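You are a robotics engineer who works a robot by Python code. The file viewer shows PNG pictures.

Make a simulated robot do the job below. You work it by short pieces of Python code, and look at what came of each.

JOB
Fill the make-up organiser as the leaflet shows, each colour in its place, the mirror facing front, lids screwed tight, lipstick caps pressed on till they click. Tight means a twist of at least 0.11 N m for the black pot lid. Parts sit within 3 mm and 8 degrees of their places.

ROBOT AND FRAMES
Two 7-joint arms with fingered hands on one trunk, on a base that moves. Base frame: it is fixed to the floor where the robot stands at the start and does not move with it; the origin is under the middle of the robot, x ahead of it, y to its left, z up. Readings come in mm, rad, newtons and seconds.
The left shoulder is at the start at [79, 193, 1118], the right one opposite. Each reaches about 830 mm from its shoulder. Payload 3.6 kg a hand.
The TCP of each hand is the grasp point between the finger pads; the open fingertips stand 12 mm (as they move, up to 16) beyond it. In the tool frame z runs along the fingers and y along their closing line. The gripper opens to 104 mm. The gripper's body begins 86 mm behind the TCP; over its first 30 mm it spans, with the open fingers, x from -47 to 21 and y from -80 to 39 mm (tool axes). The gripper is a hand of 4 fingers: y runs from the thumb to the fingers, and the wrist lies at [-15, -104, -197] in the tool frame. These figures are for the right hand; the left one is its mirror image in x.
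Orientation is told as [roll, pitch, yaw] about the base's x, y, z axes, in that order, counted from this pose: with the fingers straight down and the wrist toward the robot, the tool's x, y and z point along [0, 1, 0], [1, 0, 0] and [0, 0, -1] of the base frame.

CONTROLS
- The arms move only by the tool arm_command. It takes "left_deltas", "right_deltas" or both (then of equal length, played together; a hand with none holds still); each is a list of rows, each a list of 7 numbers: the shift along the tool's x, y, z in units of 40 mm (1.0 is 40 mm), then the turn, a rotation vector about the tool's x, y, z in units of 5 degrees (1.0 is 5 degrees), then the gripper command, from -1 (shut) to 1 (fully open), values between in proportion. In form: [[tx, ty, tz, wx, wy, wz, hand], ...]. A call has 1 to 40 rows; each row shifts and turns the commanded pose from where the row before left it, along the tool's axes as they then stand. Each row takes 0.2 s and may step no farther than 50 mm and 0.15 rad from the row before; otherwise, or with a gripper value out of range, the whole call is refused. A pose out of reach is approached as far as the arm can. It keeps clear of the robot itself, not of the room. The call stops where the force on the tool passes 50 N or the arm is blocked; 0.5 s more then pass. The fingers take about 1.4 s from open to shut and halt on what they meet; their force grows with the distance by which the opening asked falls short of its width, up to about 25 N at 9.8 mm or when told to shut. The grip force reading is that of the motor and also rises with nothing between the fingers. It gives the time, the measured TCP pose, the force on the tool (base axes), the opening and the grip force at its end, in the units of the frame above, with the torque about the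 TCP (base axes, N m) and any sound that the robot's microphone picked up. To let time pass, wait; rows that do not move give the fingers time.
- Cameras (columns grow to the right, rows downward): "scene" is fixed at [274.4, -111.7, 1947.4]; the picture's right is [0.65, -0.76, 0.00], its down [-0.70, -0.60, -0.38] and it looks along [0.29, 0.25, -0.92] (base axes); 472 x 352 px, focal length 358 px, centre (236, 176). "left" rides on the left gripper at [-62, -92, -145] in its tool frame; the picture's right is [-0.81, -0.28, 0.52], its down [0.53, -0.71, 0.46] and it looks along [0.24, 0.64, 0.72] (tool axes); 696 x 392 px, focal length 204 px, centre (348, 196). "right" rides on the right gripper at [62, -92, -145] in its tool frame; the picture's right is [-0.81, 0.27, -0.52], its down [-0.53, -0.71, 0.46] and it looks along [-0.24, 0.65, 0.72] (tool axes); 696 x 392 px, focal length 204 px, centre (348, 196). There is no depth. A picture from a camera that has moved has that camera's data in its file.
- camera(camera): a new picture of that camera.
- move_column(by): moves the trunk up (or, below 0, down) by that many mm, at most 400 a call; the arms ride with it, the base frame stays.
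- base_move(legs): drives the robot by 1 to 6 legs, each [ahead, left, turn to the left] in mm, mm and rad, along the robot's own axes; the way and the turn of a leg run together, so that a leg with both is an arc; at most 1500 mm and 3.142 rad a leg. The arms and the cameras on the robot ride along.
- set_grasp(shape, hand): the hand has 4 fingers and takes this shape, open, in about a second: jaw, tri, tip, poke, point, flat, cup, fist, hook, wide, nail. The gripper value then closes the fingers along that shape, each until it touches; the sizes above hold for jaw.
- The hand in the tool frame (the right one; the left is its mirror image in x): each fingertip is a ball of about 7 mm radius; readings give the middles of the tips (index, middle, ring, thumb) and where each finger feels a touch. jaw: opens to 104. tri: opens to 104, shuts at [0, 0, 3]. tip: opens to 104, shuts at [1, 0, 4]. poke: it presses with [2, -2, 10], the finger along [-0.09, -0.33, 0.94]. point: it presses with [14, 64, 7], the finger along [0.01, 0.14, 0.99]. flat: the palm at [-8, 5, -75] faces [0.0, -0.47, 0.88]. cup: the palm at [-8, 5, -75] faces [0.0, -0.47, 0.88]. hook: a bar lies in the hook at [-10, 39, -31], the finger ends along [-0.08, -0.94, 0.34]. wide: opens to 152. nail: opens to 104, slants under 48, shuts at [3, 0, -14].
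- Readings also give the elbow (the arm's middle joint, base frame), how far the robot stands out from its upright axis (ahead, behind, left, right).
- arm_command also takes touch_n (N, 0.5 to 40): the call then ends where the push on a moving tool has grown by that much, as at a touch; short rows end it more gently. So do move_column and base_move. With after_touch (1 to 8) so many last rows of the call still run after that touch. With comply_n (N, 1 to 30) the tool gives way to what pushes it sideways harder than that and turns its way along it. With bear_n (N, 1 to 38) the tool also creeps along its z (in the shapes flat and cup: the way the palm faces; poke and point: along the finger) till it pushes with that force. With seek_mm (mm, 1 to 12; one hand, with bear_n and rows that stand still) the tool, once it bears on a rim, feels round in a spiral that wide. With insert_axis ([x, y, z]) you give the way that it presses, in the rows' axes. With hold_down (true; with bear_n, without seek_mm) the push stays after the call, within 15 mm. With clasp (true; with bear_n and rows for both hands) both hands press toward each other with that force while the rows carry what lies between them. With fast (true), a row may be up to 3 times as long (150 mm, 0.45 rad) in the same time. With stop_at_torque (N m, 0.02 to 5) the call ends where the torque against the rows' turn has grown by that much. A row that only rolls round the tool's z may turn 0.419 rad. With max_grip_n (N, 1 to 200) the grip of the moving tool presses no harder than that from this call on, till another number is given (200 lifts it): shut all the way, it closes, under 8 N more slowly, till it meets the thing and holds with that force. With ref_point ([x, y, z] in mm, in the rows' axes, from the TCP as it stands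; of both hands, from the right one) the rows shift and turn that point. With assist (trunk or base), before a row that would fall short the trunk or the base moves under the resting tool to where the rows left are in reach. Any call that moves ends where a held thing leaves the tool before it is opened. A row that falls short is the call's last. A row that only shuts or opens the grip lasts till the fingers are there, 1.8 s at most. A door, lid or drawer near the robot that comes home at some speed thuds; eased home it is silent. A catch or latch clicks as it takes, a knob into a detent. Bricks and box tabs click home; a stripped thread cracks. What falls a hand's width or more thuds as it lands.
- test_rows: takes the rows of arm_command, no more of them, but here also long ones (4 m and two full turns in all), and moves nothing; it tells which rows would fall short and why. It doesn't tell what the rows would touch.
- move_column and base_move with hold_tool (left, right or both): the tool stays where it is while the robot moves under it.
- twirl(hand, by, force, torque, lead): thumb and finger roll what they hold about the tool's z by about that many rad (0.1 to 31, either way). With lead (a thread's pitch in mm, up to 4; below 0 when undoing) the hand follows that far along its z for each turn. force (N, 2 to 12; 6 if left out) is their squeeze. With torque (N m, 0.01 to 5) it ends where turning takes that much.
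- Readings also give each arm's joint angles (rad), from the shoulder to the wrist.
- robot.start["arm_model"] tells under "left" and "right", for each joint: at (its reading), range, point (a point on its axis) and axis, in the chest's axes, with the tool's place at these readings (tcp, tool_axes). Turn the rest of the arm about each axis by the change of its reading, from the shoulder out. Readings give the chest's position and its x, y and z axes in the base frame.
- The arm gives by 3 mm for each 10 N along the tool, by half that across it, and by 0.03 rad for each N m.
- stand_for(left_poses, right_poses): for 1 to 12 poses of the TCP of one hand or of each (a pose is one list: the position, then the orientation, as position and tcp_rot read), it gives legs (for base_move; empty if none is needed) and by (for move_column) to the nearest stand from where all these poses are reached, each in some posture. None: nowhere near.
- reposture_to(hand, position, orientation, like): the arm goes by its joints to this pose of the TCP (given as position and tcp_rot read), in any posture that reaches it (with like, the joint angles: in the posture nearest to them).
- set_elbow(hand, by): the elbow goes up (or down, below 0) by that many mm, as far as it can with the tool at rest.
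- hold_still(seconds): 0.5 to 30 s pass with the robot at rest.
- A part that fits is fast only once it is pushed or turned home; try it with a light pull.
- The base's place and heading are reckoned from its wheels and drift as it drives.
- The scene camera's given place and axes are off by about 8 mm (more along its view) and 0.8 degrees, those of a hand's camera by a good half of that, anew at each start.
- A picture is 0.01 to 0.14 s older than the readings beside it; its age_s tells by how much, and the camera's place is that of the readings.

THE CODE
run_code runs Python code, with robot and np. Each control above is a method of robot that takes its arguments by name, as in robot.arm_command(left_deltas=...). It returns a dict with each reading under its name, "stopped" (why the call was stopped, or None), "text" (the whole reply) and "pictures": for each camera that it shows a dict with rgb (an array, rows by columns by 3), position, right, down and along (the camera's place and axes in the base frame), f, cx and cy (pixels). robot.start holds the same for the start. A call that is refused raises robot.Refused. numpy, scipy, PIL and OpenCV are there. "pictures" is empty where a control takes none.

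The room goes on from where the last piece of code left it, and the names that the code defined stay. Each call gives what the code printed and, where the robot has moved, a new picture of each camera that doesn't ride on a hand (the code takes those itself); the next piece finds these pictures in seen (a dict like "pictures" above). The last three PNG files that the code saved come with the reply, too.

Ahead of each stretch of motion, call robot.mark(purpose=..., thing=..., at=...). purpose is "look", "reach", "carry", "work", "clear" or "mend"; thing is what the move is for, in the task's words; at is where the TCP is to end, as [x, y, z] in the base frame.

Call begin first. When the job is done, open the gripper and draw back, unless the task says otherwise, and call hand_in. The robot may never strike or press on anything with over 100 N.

Request:
begin()

```text
The code runs in /workdir/runs/start0.
t: 0.0
left_position: [368.4, 449.9, 1199.2]
left_tcp_rot: [0.0, -0.001, -0.001]
left_wrist_force: [0.2, 0.1, -0.2]
left_torque: [-0.02, -0.02, -0.02]
left_grip_width: 103.6
left_grasp_force: 0.1
left_shape: jaw
left_fingertips: [[-5.3, 57.9, 3.1], [11.7, 59.3, 3.9], [28.1, 60.0, 0.3], [0.4, -59.6, 1.8]]
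left_joint angles: [0.531, 1.641, 0.97, 1.744, 1.681, -1.859, 0.241]
left_elbow: [95.5, 504.1, 1159.8]
right_position: [355.6, -1.9, 1094.3]
right_tcp_rot: [0.0, 0.0, -0.001]
right_wrist_force: [-0.3, -0.2, -0.4]
right_torque: [0.0, -0.03, 0.0]
right_grip_width: 103.9
right_grasp_force: 0.0
right_shape: jaw
right_fingertips: [[5.5, 58.2, 2.7], [-11.1, 58.6, 4.1], [-28.0, 59.7, -0.1], [0.0, -58.8, 2.3]]
right_joint angles: [2.44, 0.353, -1.134, 2.293, -1.604, 2.011, -1.276]
right_elbow: [361.9, -274.2, 1225.4]
trunk travel left (down, up): [-350.0, 186.0]
robot x, y, heading: [-2.3, -4.1, 0.007]
stands out: [445.0, 273.0, 568.0, 347.0]
chest position: [62.0, 1.5, 1127.9]
chest axes: [[0.8515, 0.0, -0.5243], [0.0, 1.0, 0.0], [0.5243, 0.0, 0.8515]]
at 0 s; pictures: scene
```

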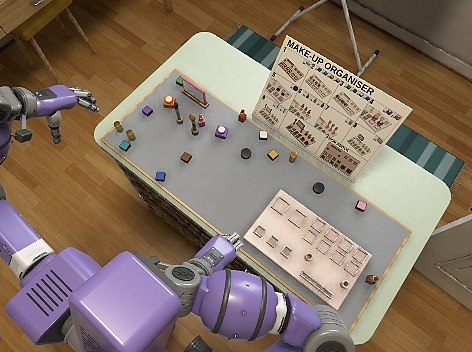

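```python
from PIL import Image
import cv2
print(robot.start.keys())
def save(p,name,scale=1):
    im=Image.fromarray(p['rgb'].astype(np.uint8))
    if scale!=1: im=im.resize((int(im.width*scale),int(im.height*scale)),Image.LANCZOS)
    im.save(name)
P={}
for c in ['scene','left','right']:
    r=robot.camera(camera=c)
    P[c]=r['pictures'][c]
    print(c,{k:v for k,v in P[c].items() if k!='rgb'})
save(P['scene'],'s.png',3.5);save(P['left'],'l.png',2);save(P['right'],'r.png',2)
print(robot.start['arm_model'])
```

```text
dict_keys(['stopped', 'text', 't', 'left_position', 'left_tcp_rot', 'left_wrist_force', 'left_torque', 'left_grip_width', 'left_grasp_force', 'left_shape', 'left_fingertips', 'left_joint angles', 'left_elbow', 'right_position', 'right_tcp_rot', 'right_wrist_force', 'right_torque', 'right_grip_width', 'right_grasp_force', 'right_shape', 'right_fingertips', 'right_joint angles', 'right_elbow', 'trunk travel left (down, up)', 'robot x, y, heading', 'stands out', 'chest position', 'chest axes', 'pictures', 'arm_model'])
scene {'position': array([ 274.4, -111.7, 1947.4]), 'right': array([ 0.6479, -0.7618,  0.    ]), 'down': array([-0.7041, -0.5989, -0.3815]), 'along': array([ 0.2906,  0.2472, -0.9244]), 'f': 358.1, 'cx': 236.0, 'cy': 176.0, 'age_s': 0.097}
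left {'position': array([ 277.1,  387.4, 1343.3]), 'right': array([-0.2746, -0.8111, -0.5164]), 'down': array([-0.7144,  0.5316, -0.4549]), 'along': array([ 0.6436,  0.244 , -0.7254]), 'f': 203.8, 'cx': 348.0, 'cy': 196.0, 'age_s': 0.113}
right {'position': array([ 264.9,   61.1, 1238.1]), 'right': array([ 0.2752, -0.8103,  0.5173]), 'down': array([-0.713 , -0.533 , -0.4555]), 'along': array([ 0.6448, -0.2435, -0.7246]), 'f': 203.8, 'cx': 348.0, 'cy': 196.0, 'age_s': 0.103}
{'left': {'at': [0.53075, 1.64061, 0.9704, 1.74376, 1.68093, -1.85808, 0.24016], 'range': [[-1.15192, 2.96706], [-0.40143, 2.56563], [-2.56563, 2.56563], [0.03491, 2.51327], [-2.86234, 2.86234], [-2.00713, 2.00713], [-3.00197, 3.00197]], 'point': [[20.0, 124.6, 0.0], [20.0, 192.6, 0.0], [16.7, 286.0, 5.6], [11.0, 502.2, 47.8], [17.4, 509.5, 144.0], [32.2, 464.7, 334.1], [83.4, 464.7, 314.0]], 'axis': [[0.0, -1.0, 0.0], [0.8625, 0.0, 0.5061], [0.0353, -0.9976, -0.0602], [0.9969, 0.0394, -0.0684], [-0.0757, 0.2285, -0.9706], [-0.087, -0.9712, -0.2218], [-0.9312, 0.0002, 0.3645]], 'slides': [False, False, False, False, False, False, False], 'tcp': [224.5, 449.7, 220.9], 'tool_axes': [[0.0003, 1.0, 0.0004], [0.8515, -0.0005, 0.5243], [0.5243, 0.0002, -0.8515]]}, 'right': {'at': [2.44014, 0.35238, -1.13446, 2.29301, -1.60378, 2.00992, -1.27636], 'range': [[-1.15192, 2.96706], [-0.40143, 2.56563], [-2.56563, 2.56563], [0.03491, 2.51327], [-2.86234, 2.86234], [-2.00713, 2.00713], [-3.00197, 3.00197]], 'point': [[20.0, -124.6, 0.0], [20.0, -192.6, 0.0], [76.7, -224.9, 67.1], [205.5, -275.5, 238.6], [171.1, -186.8, 255.9], [74.9, -17.1, 238.2], [126.1, -17.2, 218.2]], 'axis': [[0.0, -1.0, 0.0], [0.7639, 0.0, -0.6454], [0.6057, -0.3451, 0.7169], [-0.7864, -0.3967, 0.4734], [-0.4912, 0.8664, -0.09], [-0.3483, -0.2901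, -0.8914], [0.9315, -0.0005, -0.3638]], 'slides': [False, False, False, False, False, False, False], 'tcp': [267.3, -2.2, 125.2], 'tool_axes': [[0.0005, 1.0, -0.0001], [0.8511, -0.0003, 0.5249], [0.5249, -0.0003, -0.8511]]}}
at 0 s; pictures: s.png, l.png, r.png
```

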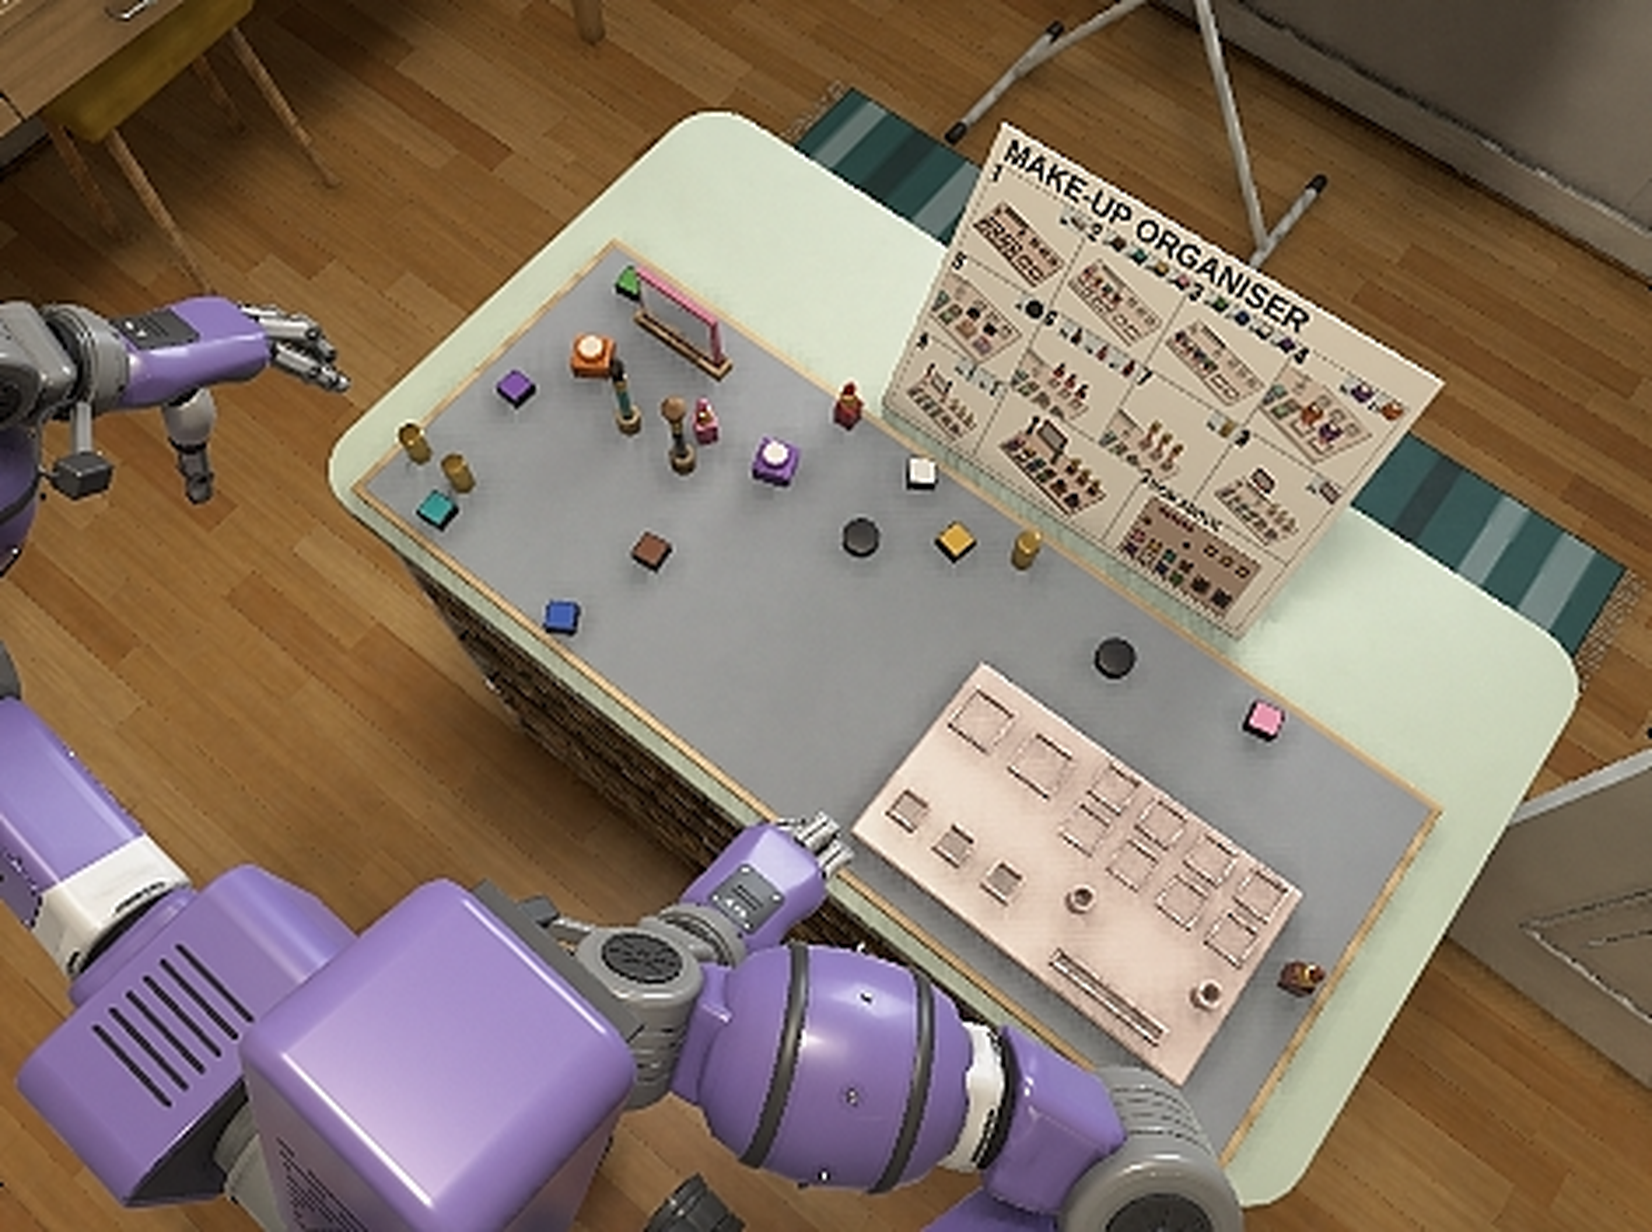

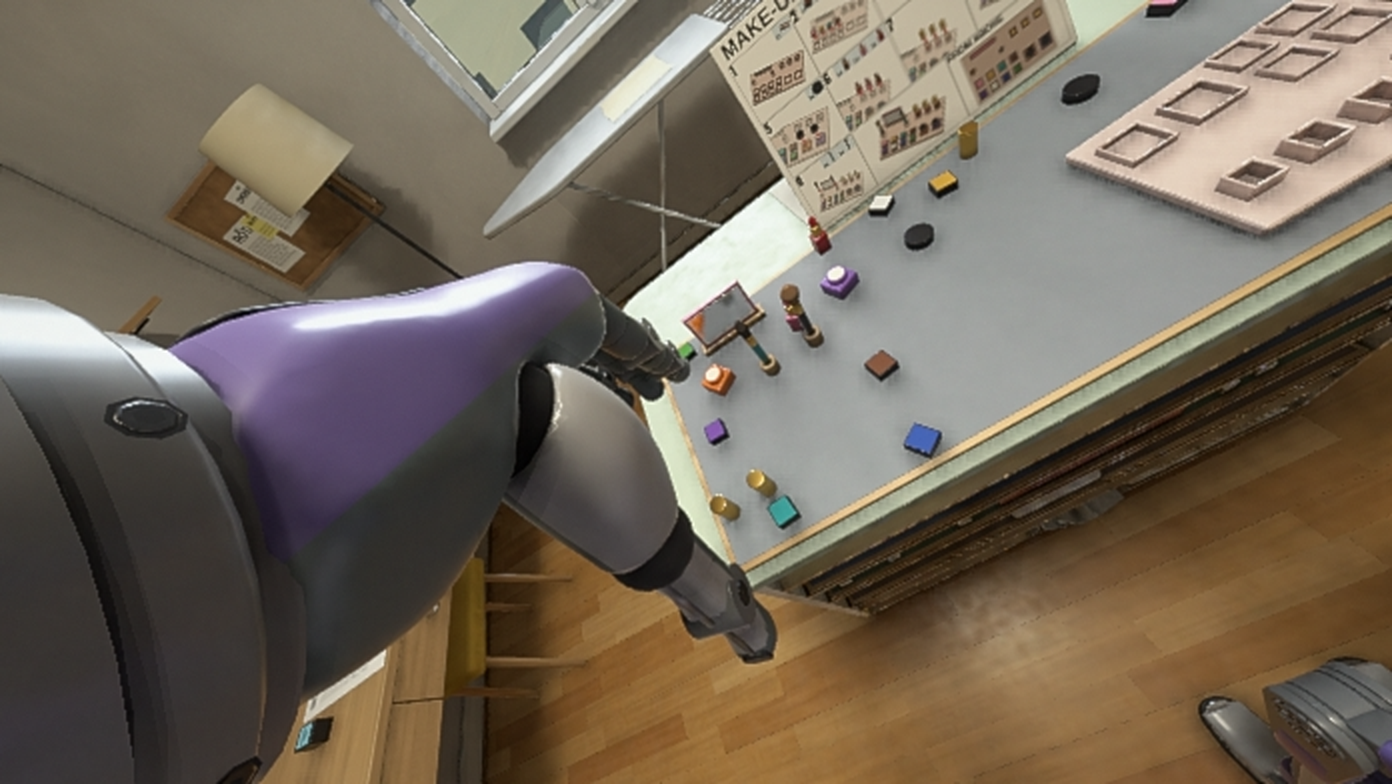

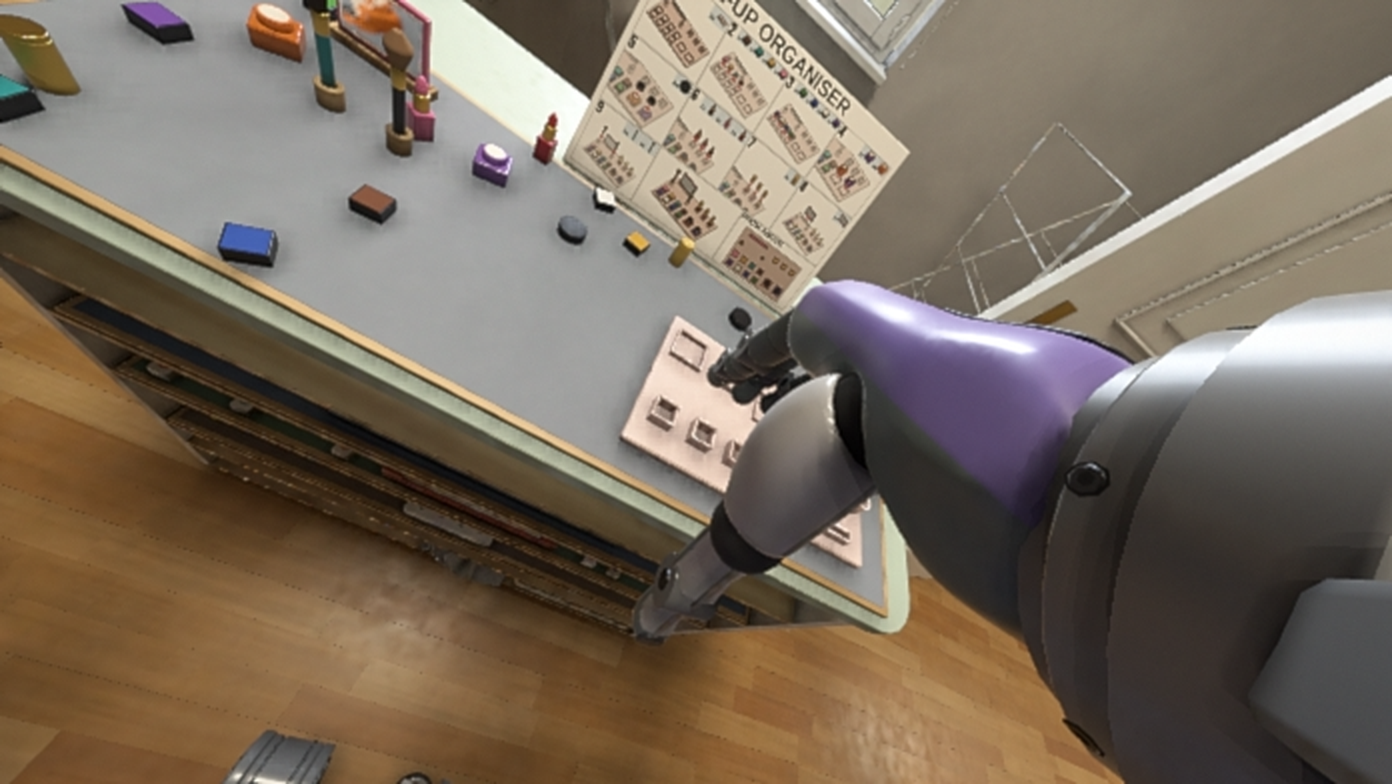

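```python
def avg(c,n=8):
    acc=None
    for i in range(n):
        p=robot.camera(camera=c)['pictures'][c]
        acc=p['rgb'].astype(float) if acc is None else acc+p['rgb']
    p=dict(p); p['rgb']=acc/n
    return p
def crop(p,x0,y0,x1,y1,s,name,grid=0):
    im=Image.fromarray(np.clip(p['rgb'],0,255).astype(np.uint8)).crop((x0,y0,x1,y1))
    im=im.resize((int((x1-x0)*s),int((y1-y0)*s)),Image.BICUBIC)
    if grid:
        from PIL import ImageDraw
        d=ImageDraw.Draw(im)
        for x in range((x0//grid+1)*grid,x1,grid):
            d.line([((x-x0)*s,0),((x-x0)*s,10)],fill=(255,255,0)); d.text(((x-x0)*s+2,10),str(x),fill=(255,255,0))
        for y in range((y0//grid+1)*grid,y1,grid):
            d.line([(0,(y-y0)*s),(10,(y-y0)*s)],fill=(255,255,0)); d.text((12,(y-y0)*s-4),str(y),fill=(255,255,0))
    im.save(name)
A0={c:avg(c) for c in ['scene','left','right']}
crop(A0['scene'],245,25,420,190,8,'a.png',10)
crop(A0['left'],345,0,545,125,7,'b.png',10)
crop(A0['right'],275,0,460,165,8,'c.png',10)
print(robot.camera(camera='scene')['t'] if 't' in robot.camera(camera='scene') else '')
```

```text
at 0 s; pictures: a.png, b.png, c.png
```

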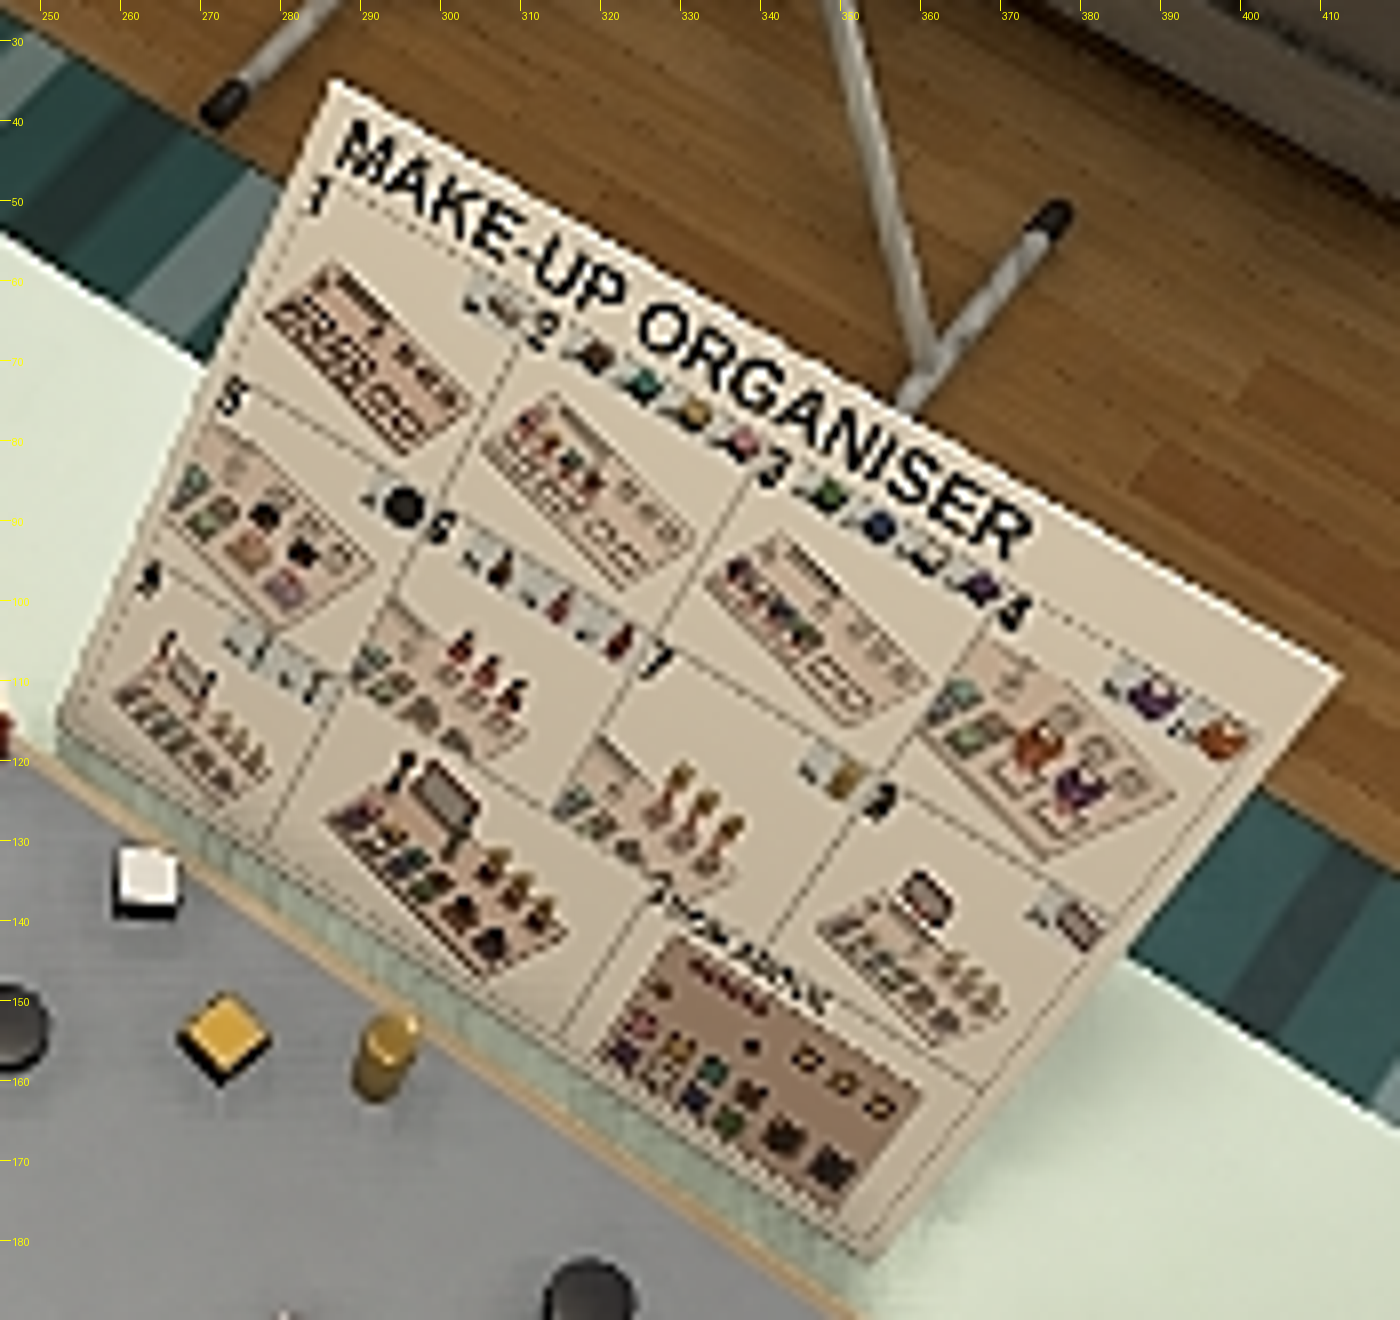

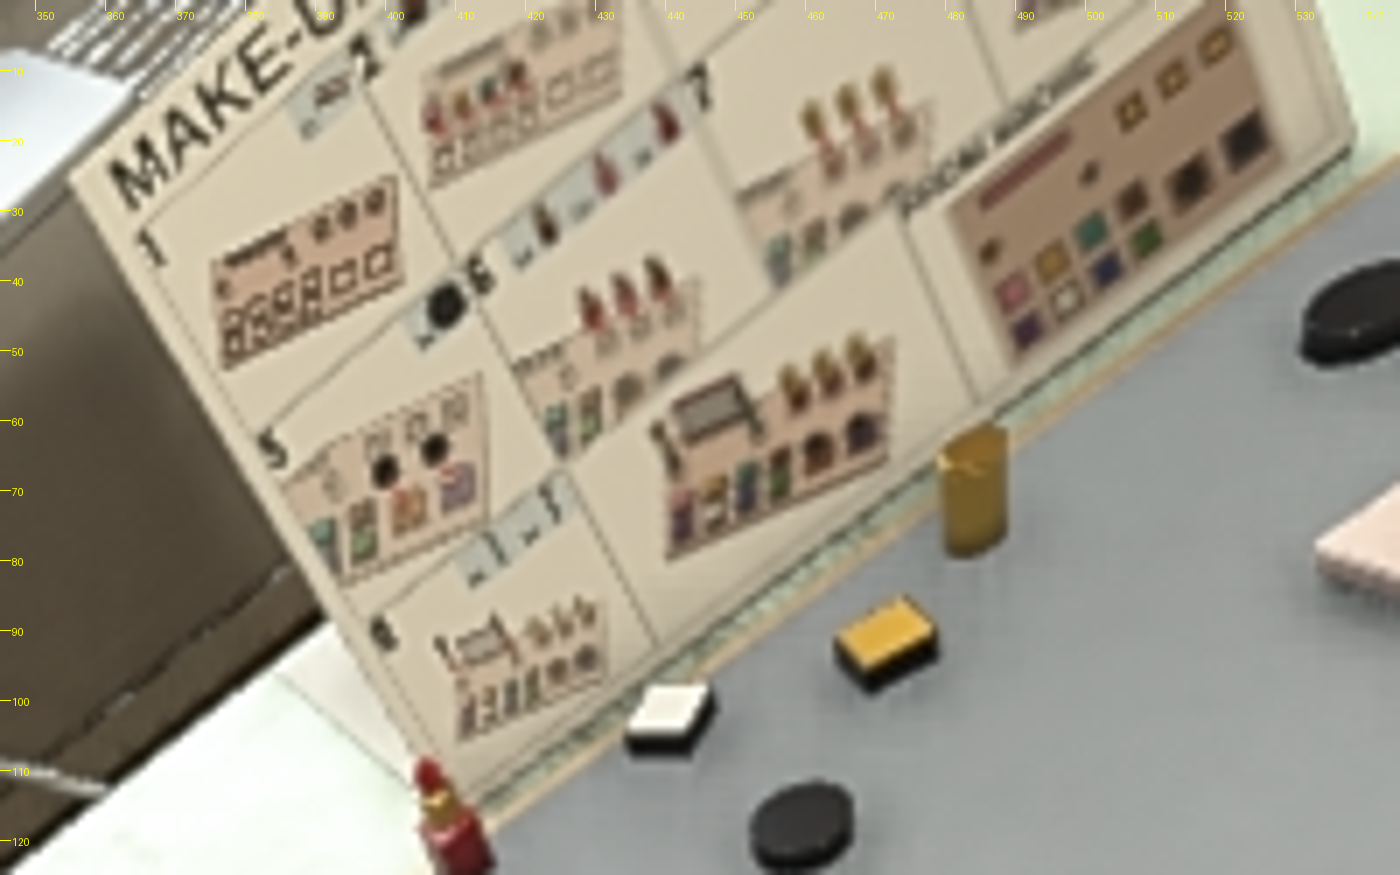

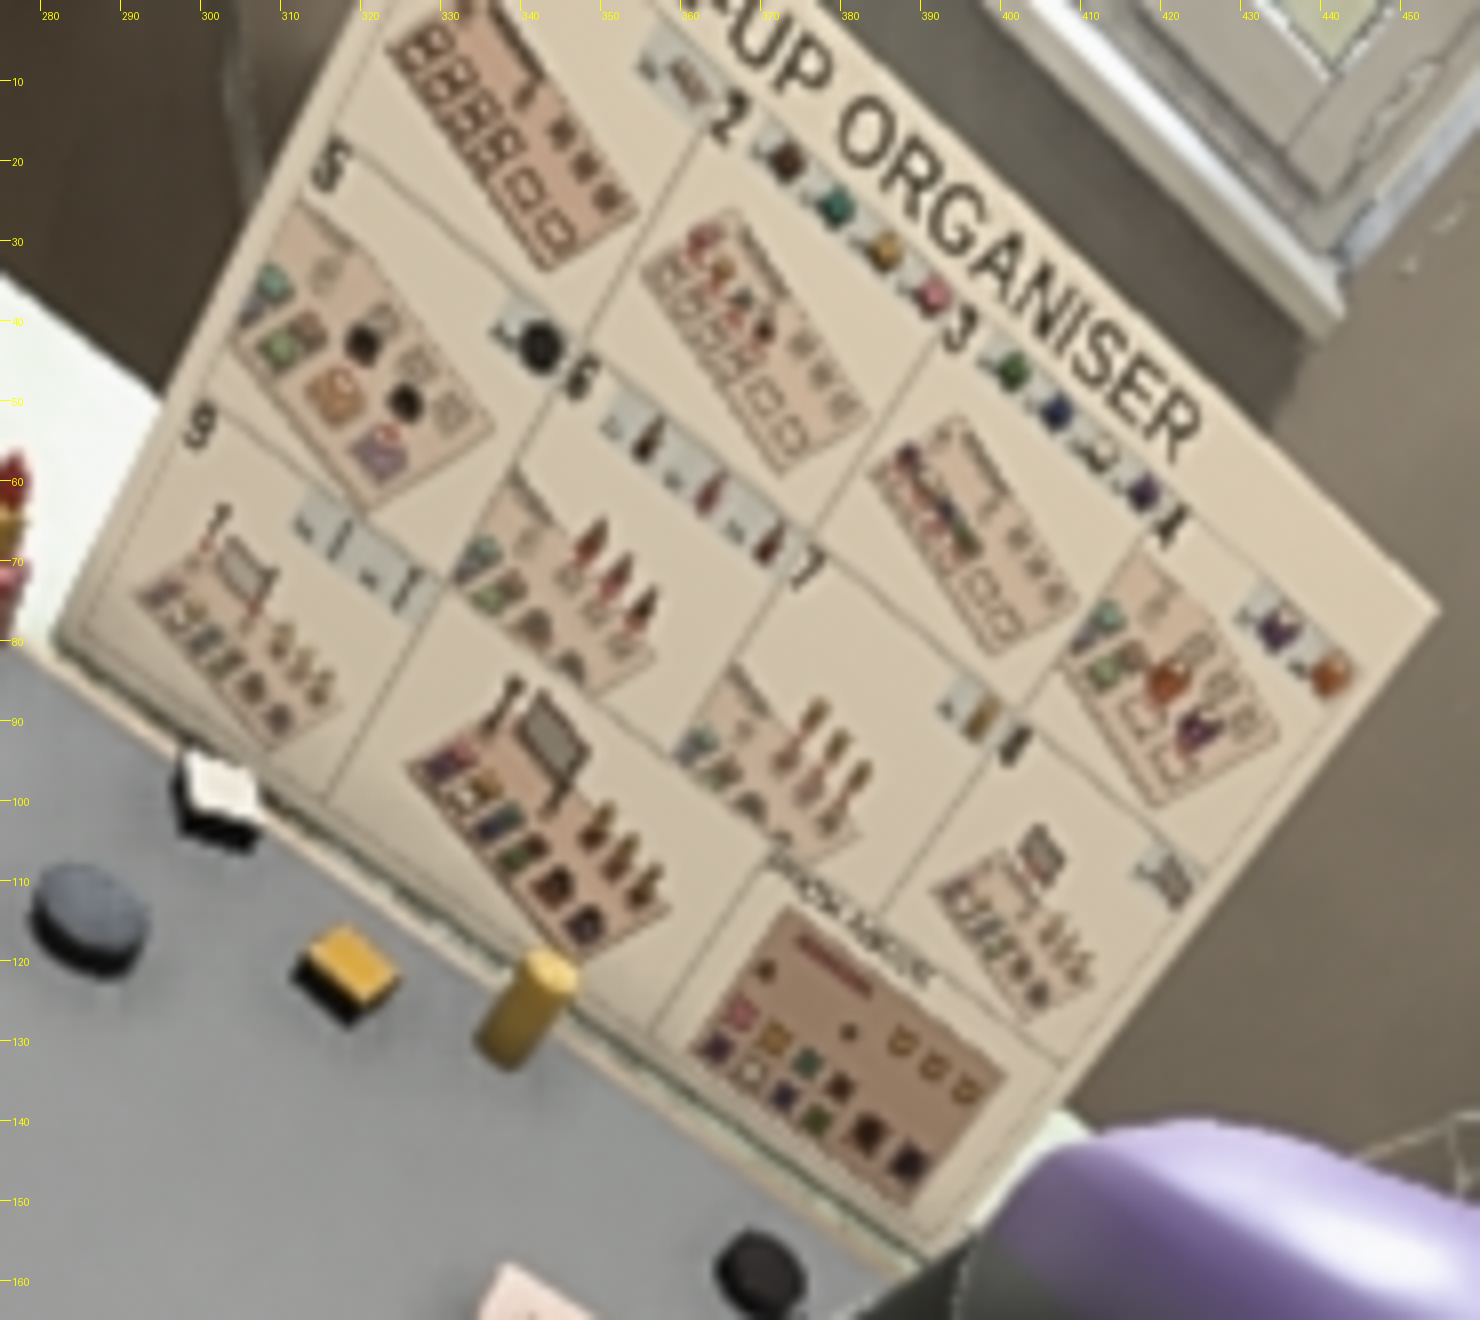

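```python
crop(A0['scene'],95,60,255,190,9,'a.png',10)
crop(A0['scene'],230,120,420,320,7,'b.png',10)
crop(A0['left'],330,100,490,280,8,'c.png',10)
```

```text
at 0 s; pictures: a.png, b.png, c.png
```

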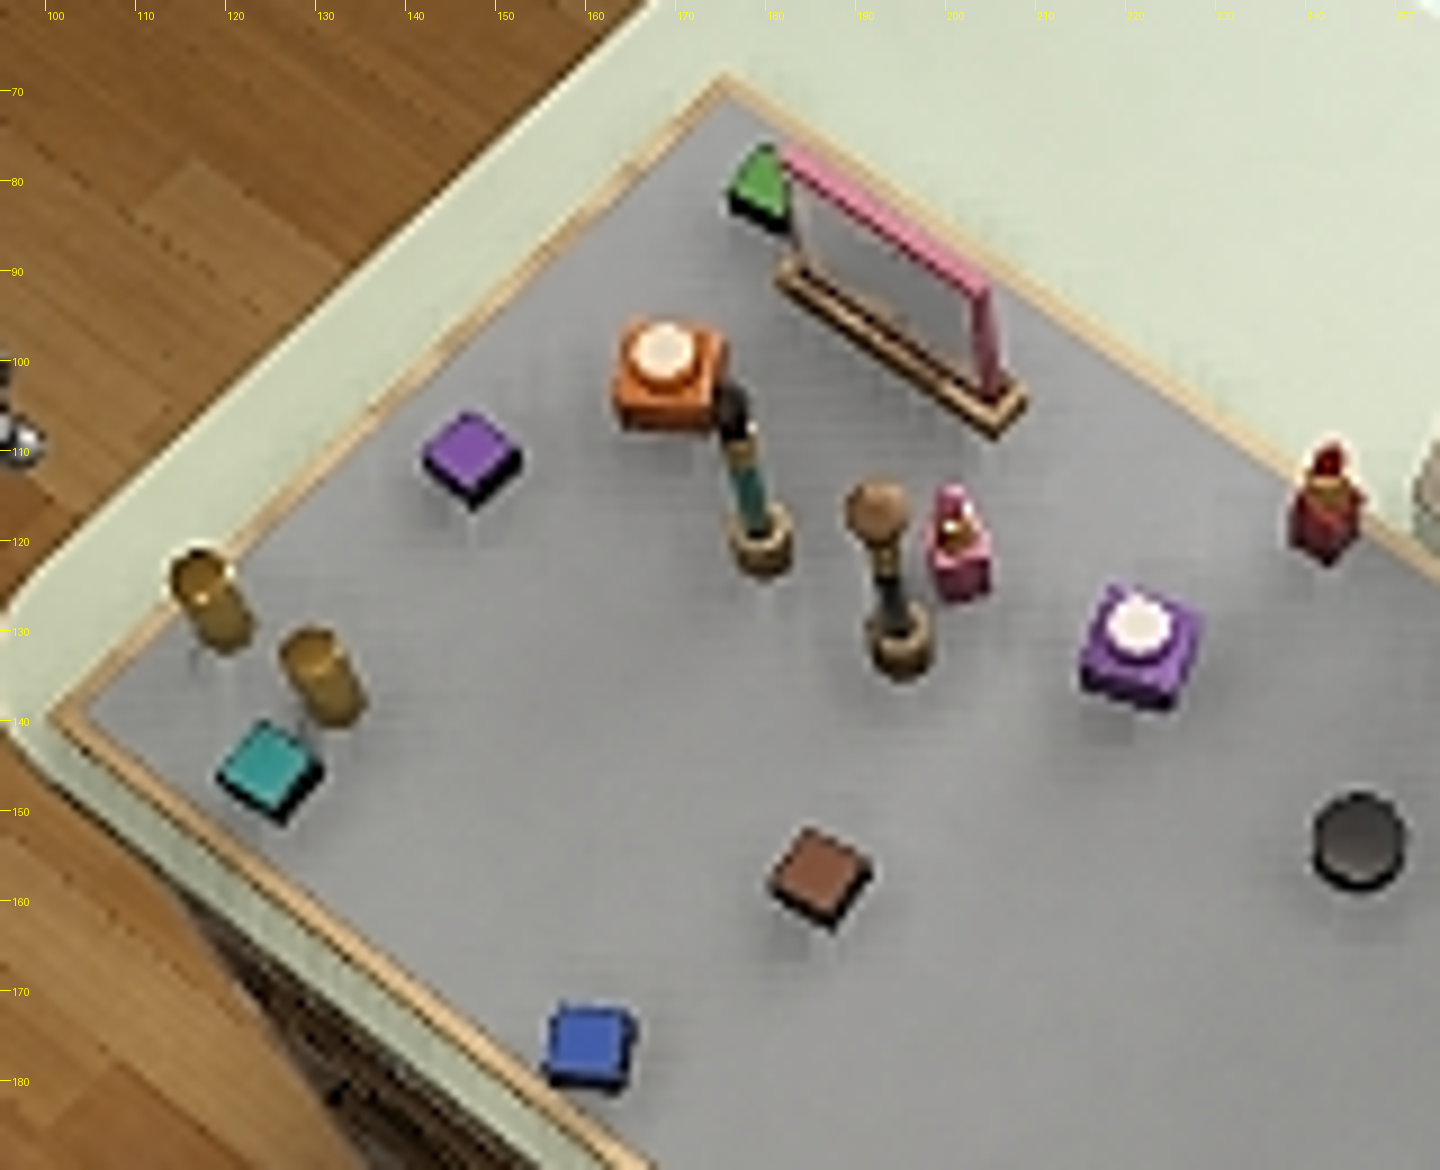

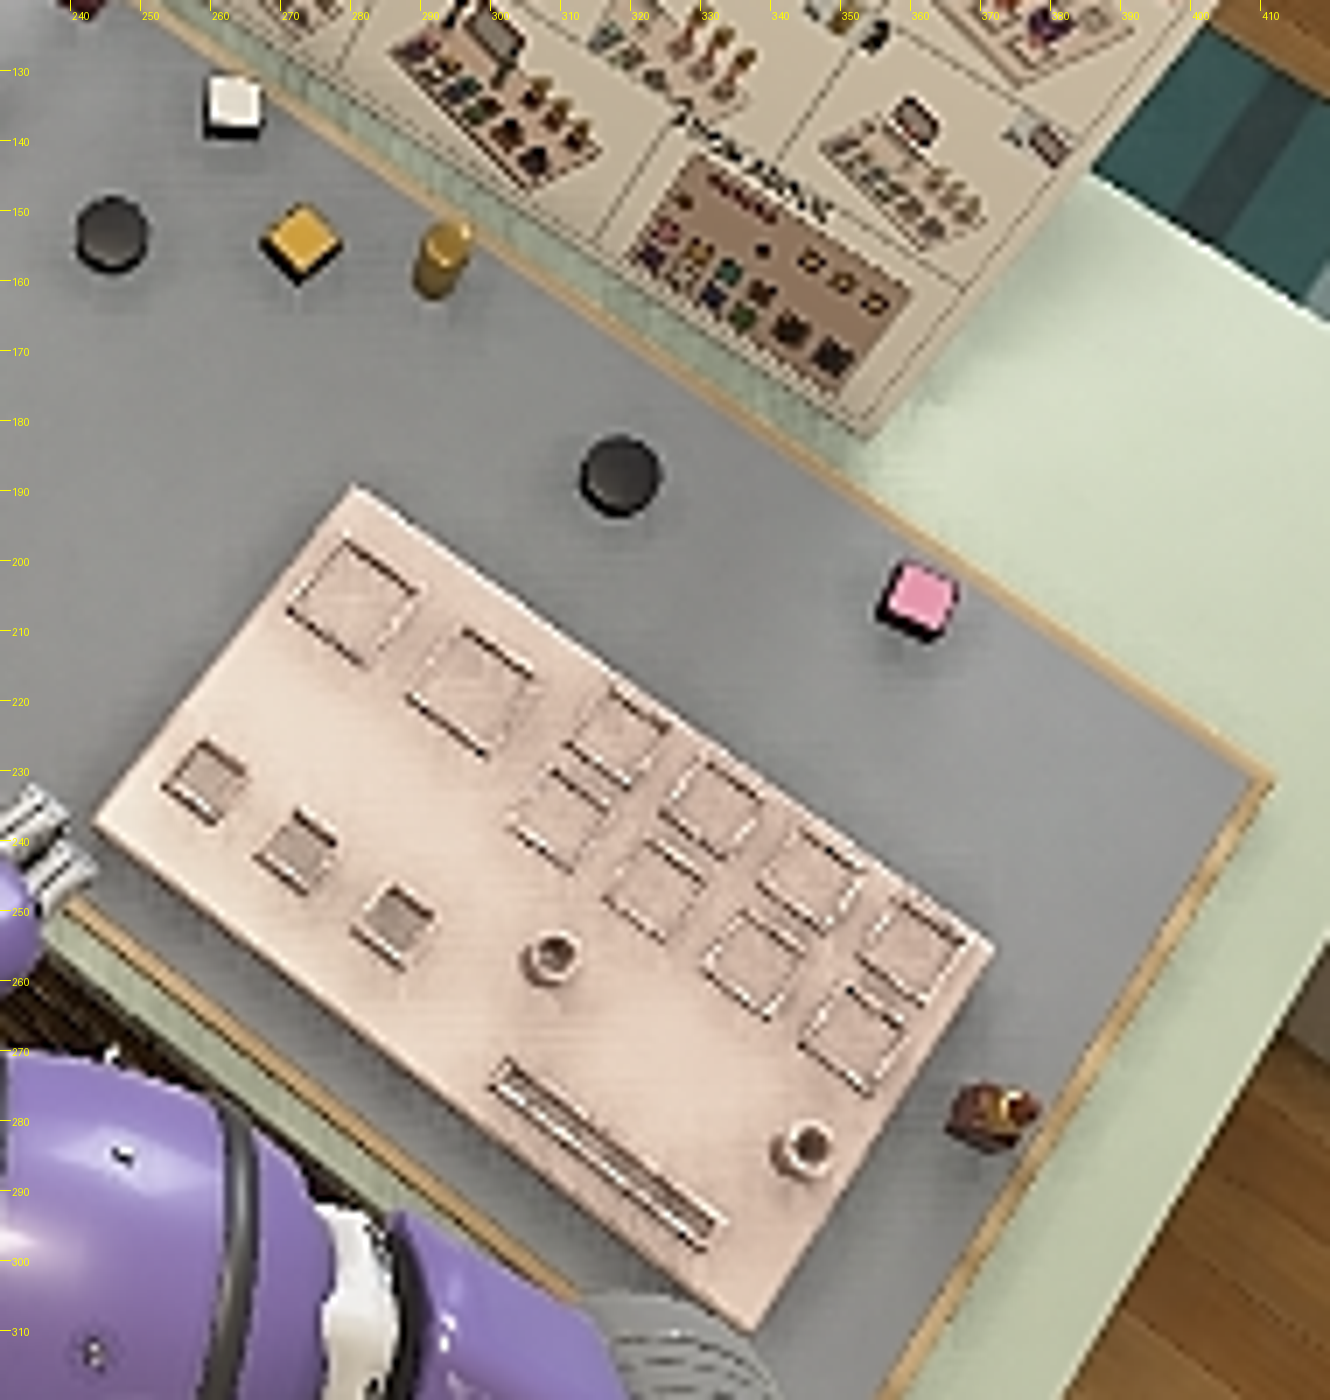

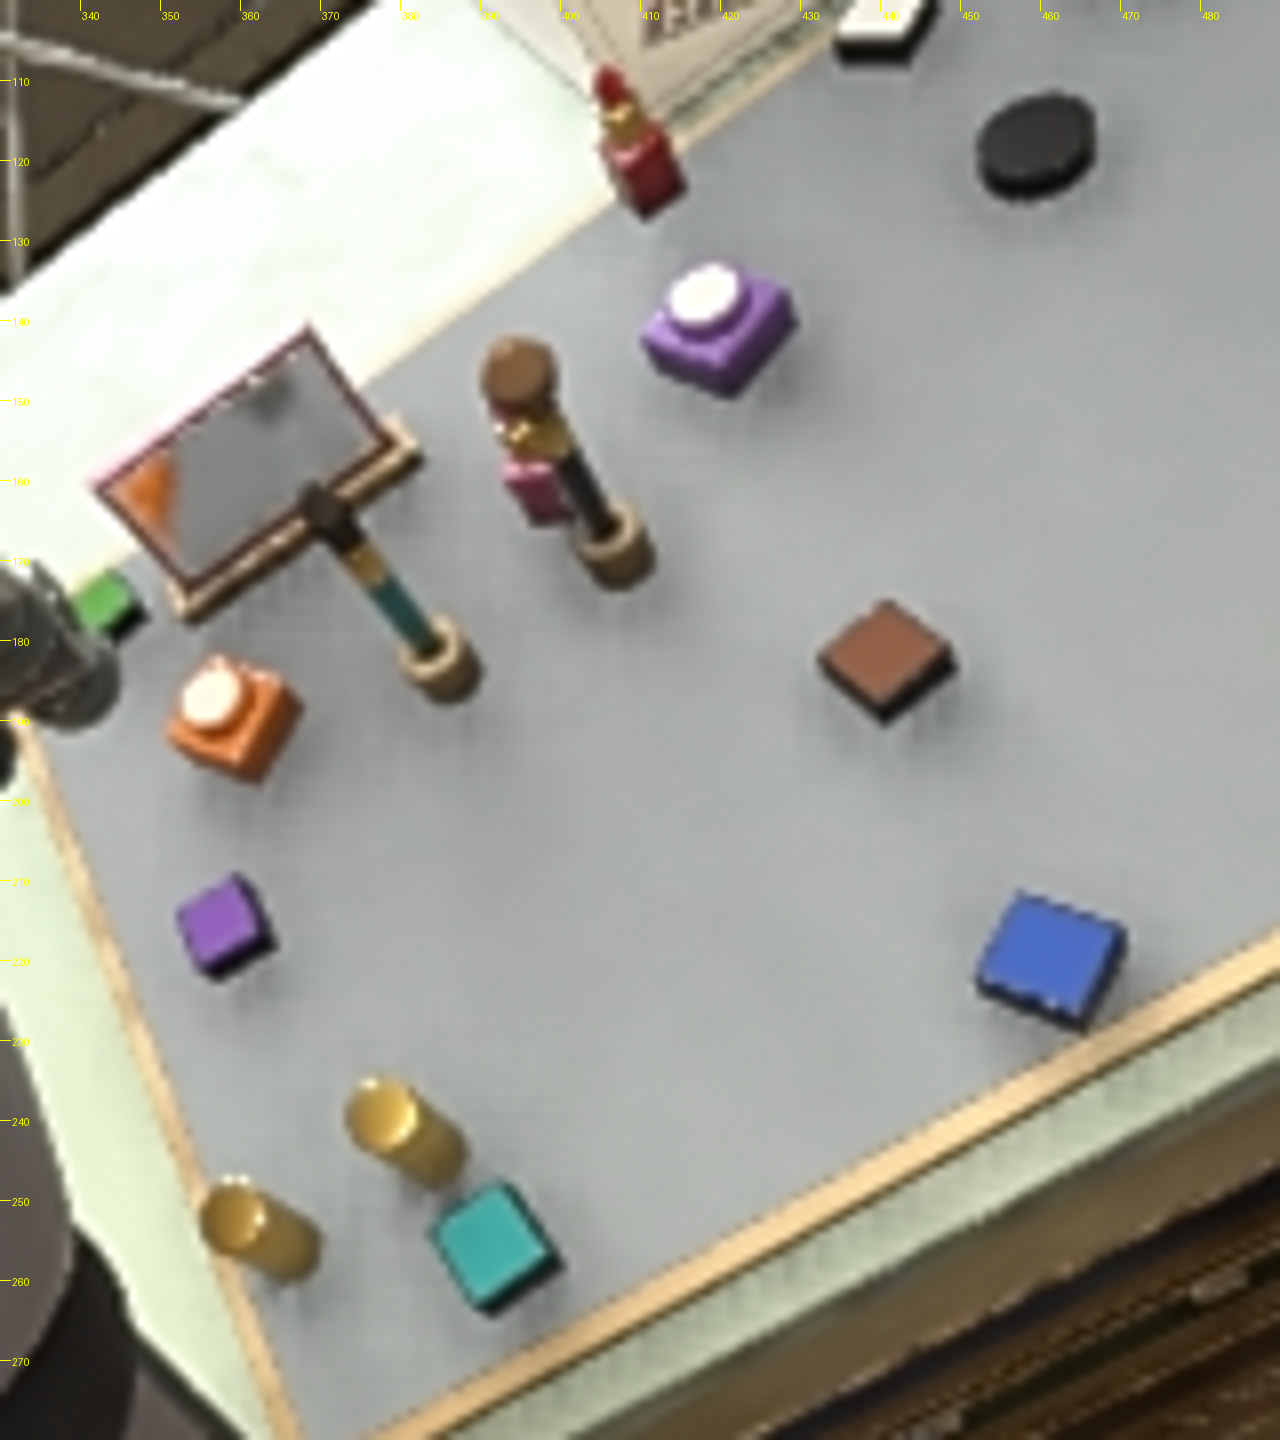

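```python
from scipy.spatial.transform import Rotation as Rot
from scipy import ndimage as ndi
from scipy.optimize import least_squares
np.set_printoptions(precision=2,suppress=True,linewidth=160)
def ray(p,u,v):
    d=p['along']+p['right']*(u-p['cx'])/p['f']+p['down']*(v-p['cy'])/p['f']
    return p['position'],d/np.linalg.norm(d)
def proj(p,X):
    X=np.asarray(X,float); d=X-p['position']
    z=d@p['along']
    return np.stack([p['cx']+p['f']*(d@p['right'])/z,p['cy']+p['f']*(d@p['down'])/z],-1)
def onz(p,u,v,z):
    o,d=ray(p,u,v); return o+d*(z-o[2])/d[2]
def tri(obs):
    A=np.zeros((3,3));b=np.zeros(3)
    for p,u,v in obs:
        o,d=ray(p,u,v);M=np.eye(3)-np.outer(d,d);A+=M;b+=M@o
    X=np.linalg.solve(A,b)
    return X,[np.round(proj(p,X)-[u,v],1).tolist() for p,u,v in obs]
def blob(p,u,v,tol=40,r=25):
    im=p['rgb'].astype(float); c=im[int(v),int(u)]
    m=np.linalg.norm(im-c,axis=2)<tol
    lab,_=ndi.label(m); mm=lab==lab[int(v),int(u)]
    yy,xx=np.nonzero(mm); k=(abs(xx-u)<r)&(abs(yy-v)<r)
    return xx[k].mean()+.5,yy[k].mean()+.5
S,L,R=A0['scene'],A0['left'],A0['right']
seeds={'blue':[(160.3,176),(461,219),(124,120)],'brown':[(186,157),(440.5,181.5),(186,100)],'gold':[(273,154),(471,90),(318.5,120.5)],'white':[(263.5,134.5),(441,101),(302.5,98)],'purple':[(147,110),(357.5,215.5),(77,9)],'teal':[(124.5,145),(391.5,255.5),None],'ppot':[(221.5,129.5),(418,137),(246.5,76)],'opot':[(168.5,99),(356.5,187),(137,8.5)]}
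T0={}
for k,s in seeds.items():
    obs=[(p,)+blob(p,*uv) for p,uv in zip((S,L,R),s) if uv]
    T0[k]=obs
    print(k,*tri(obs))
```

```text
blue [448.69 331.92 901.52] [[4.2, 3.5], [-2.6, 0.7], [-11.1, -7.2]]
brown [547.71 314.88 904.26] [[4.0, 3.6], [-1.9, 1.0], [-7.1, -7.0]]
gold [731.15 108.88 910.82] [[2.5, 3.9], [-0.7, 1.2], [-2.1, -5.2]]
white [767.19 176.47 910.66] [[3.2, 4.1], [-0.8, 1.4], [-2.7, -5.9]]
purple [597.34 541.81 893.07] [[4.7, 2.7], [-2.2, 1.7], [-9.3, -7.8]]
teal [436.81 483.59 949.51] [[-0.3, 2.0], [-2.8, -1.9]]
ppot [690.4  288.08 920.88] [[3.9, 3.6], [-1.1, 1.4], [-4.5, -6.8]]
opot [670.76 506.27 911.34] [[4.7, 2.9], [-1.7, 1.7], [-7.3, -7.9]]
at 0 s; pictures: none, as the robot has not moved
```

```python
crop(L,520,0,696,130,8,'a.png',10)
crop(R,290,140,470,330,7,'b.png',10)
crop(R,0,0,300,150,5,'c.png',10)
```

```text
at 0 s; pictures: a.png, b.png, c.png
```

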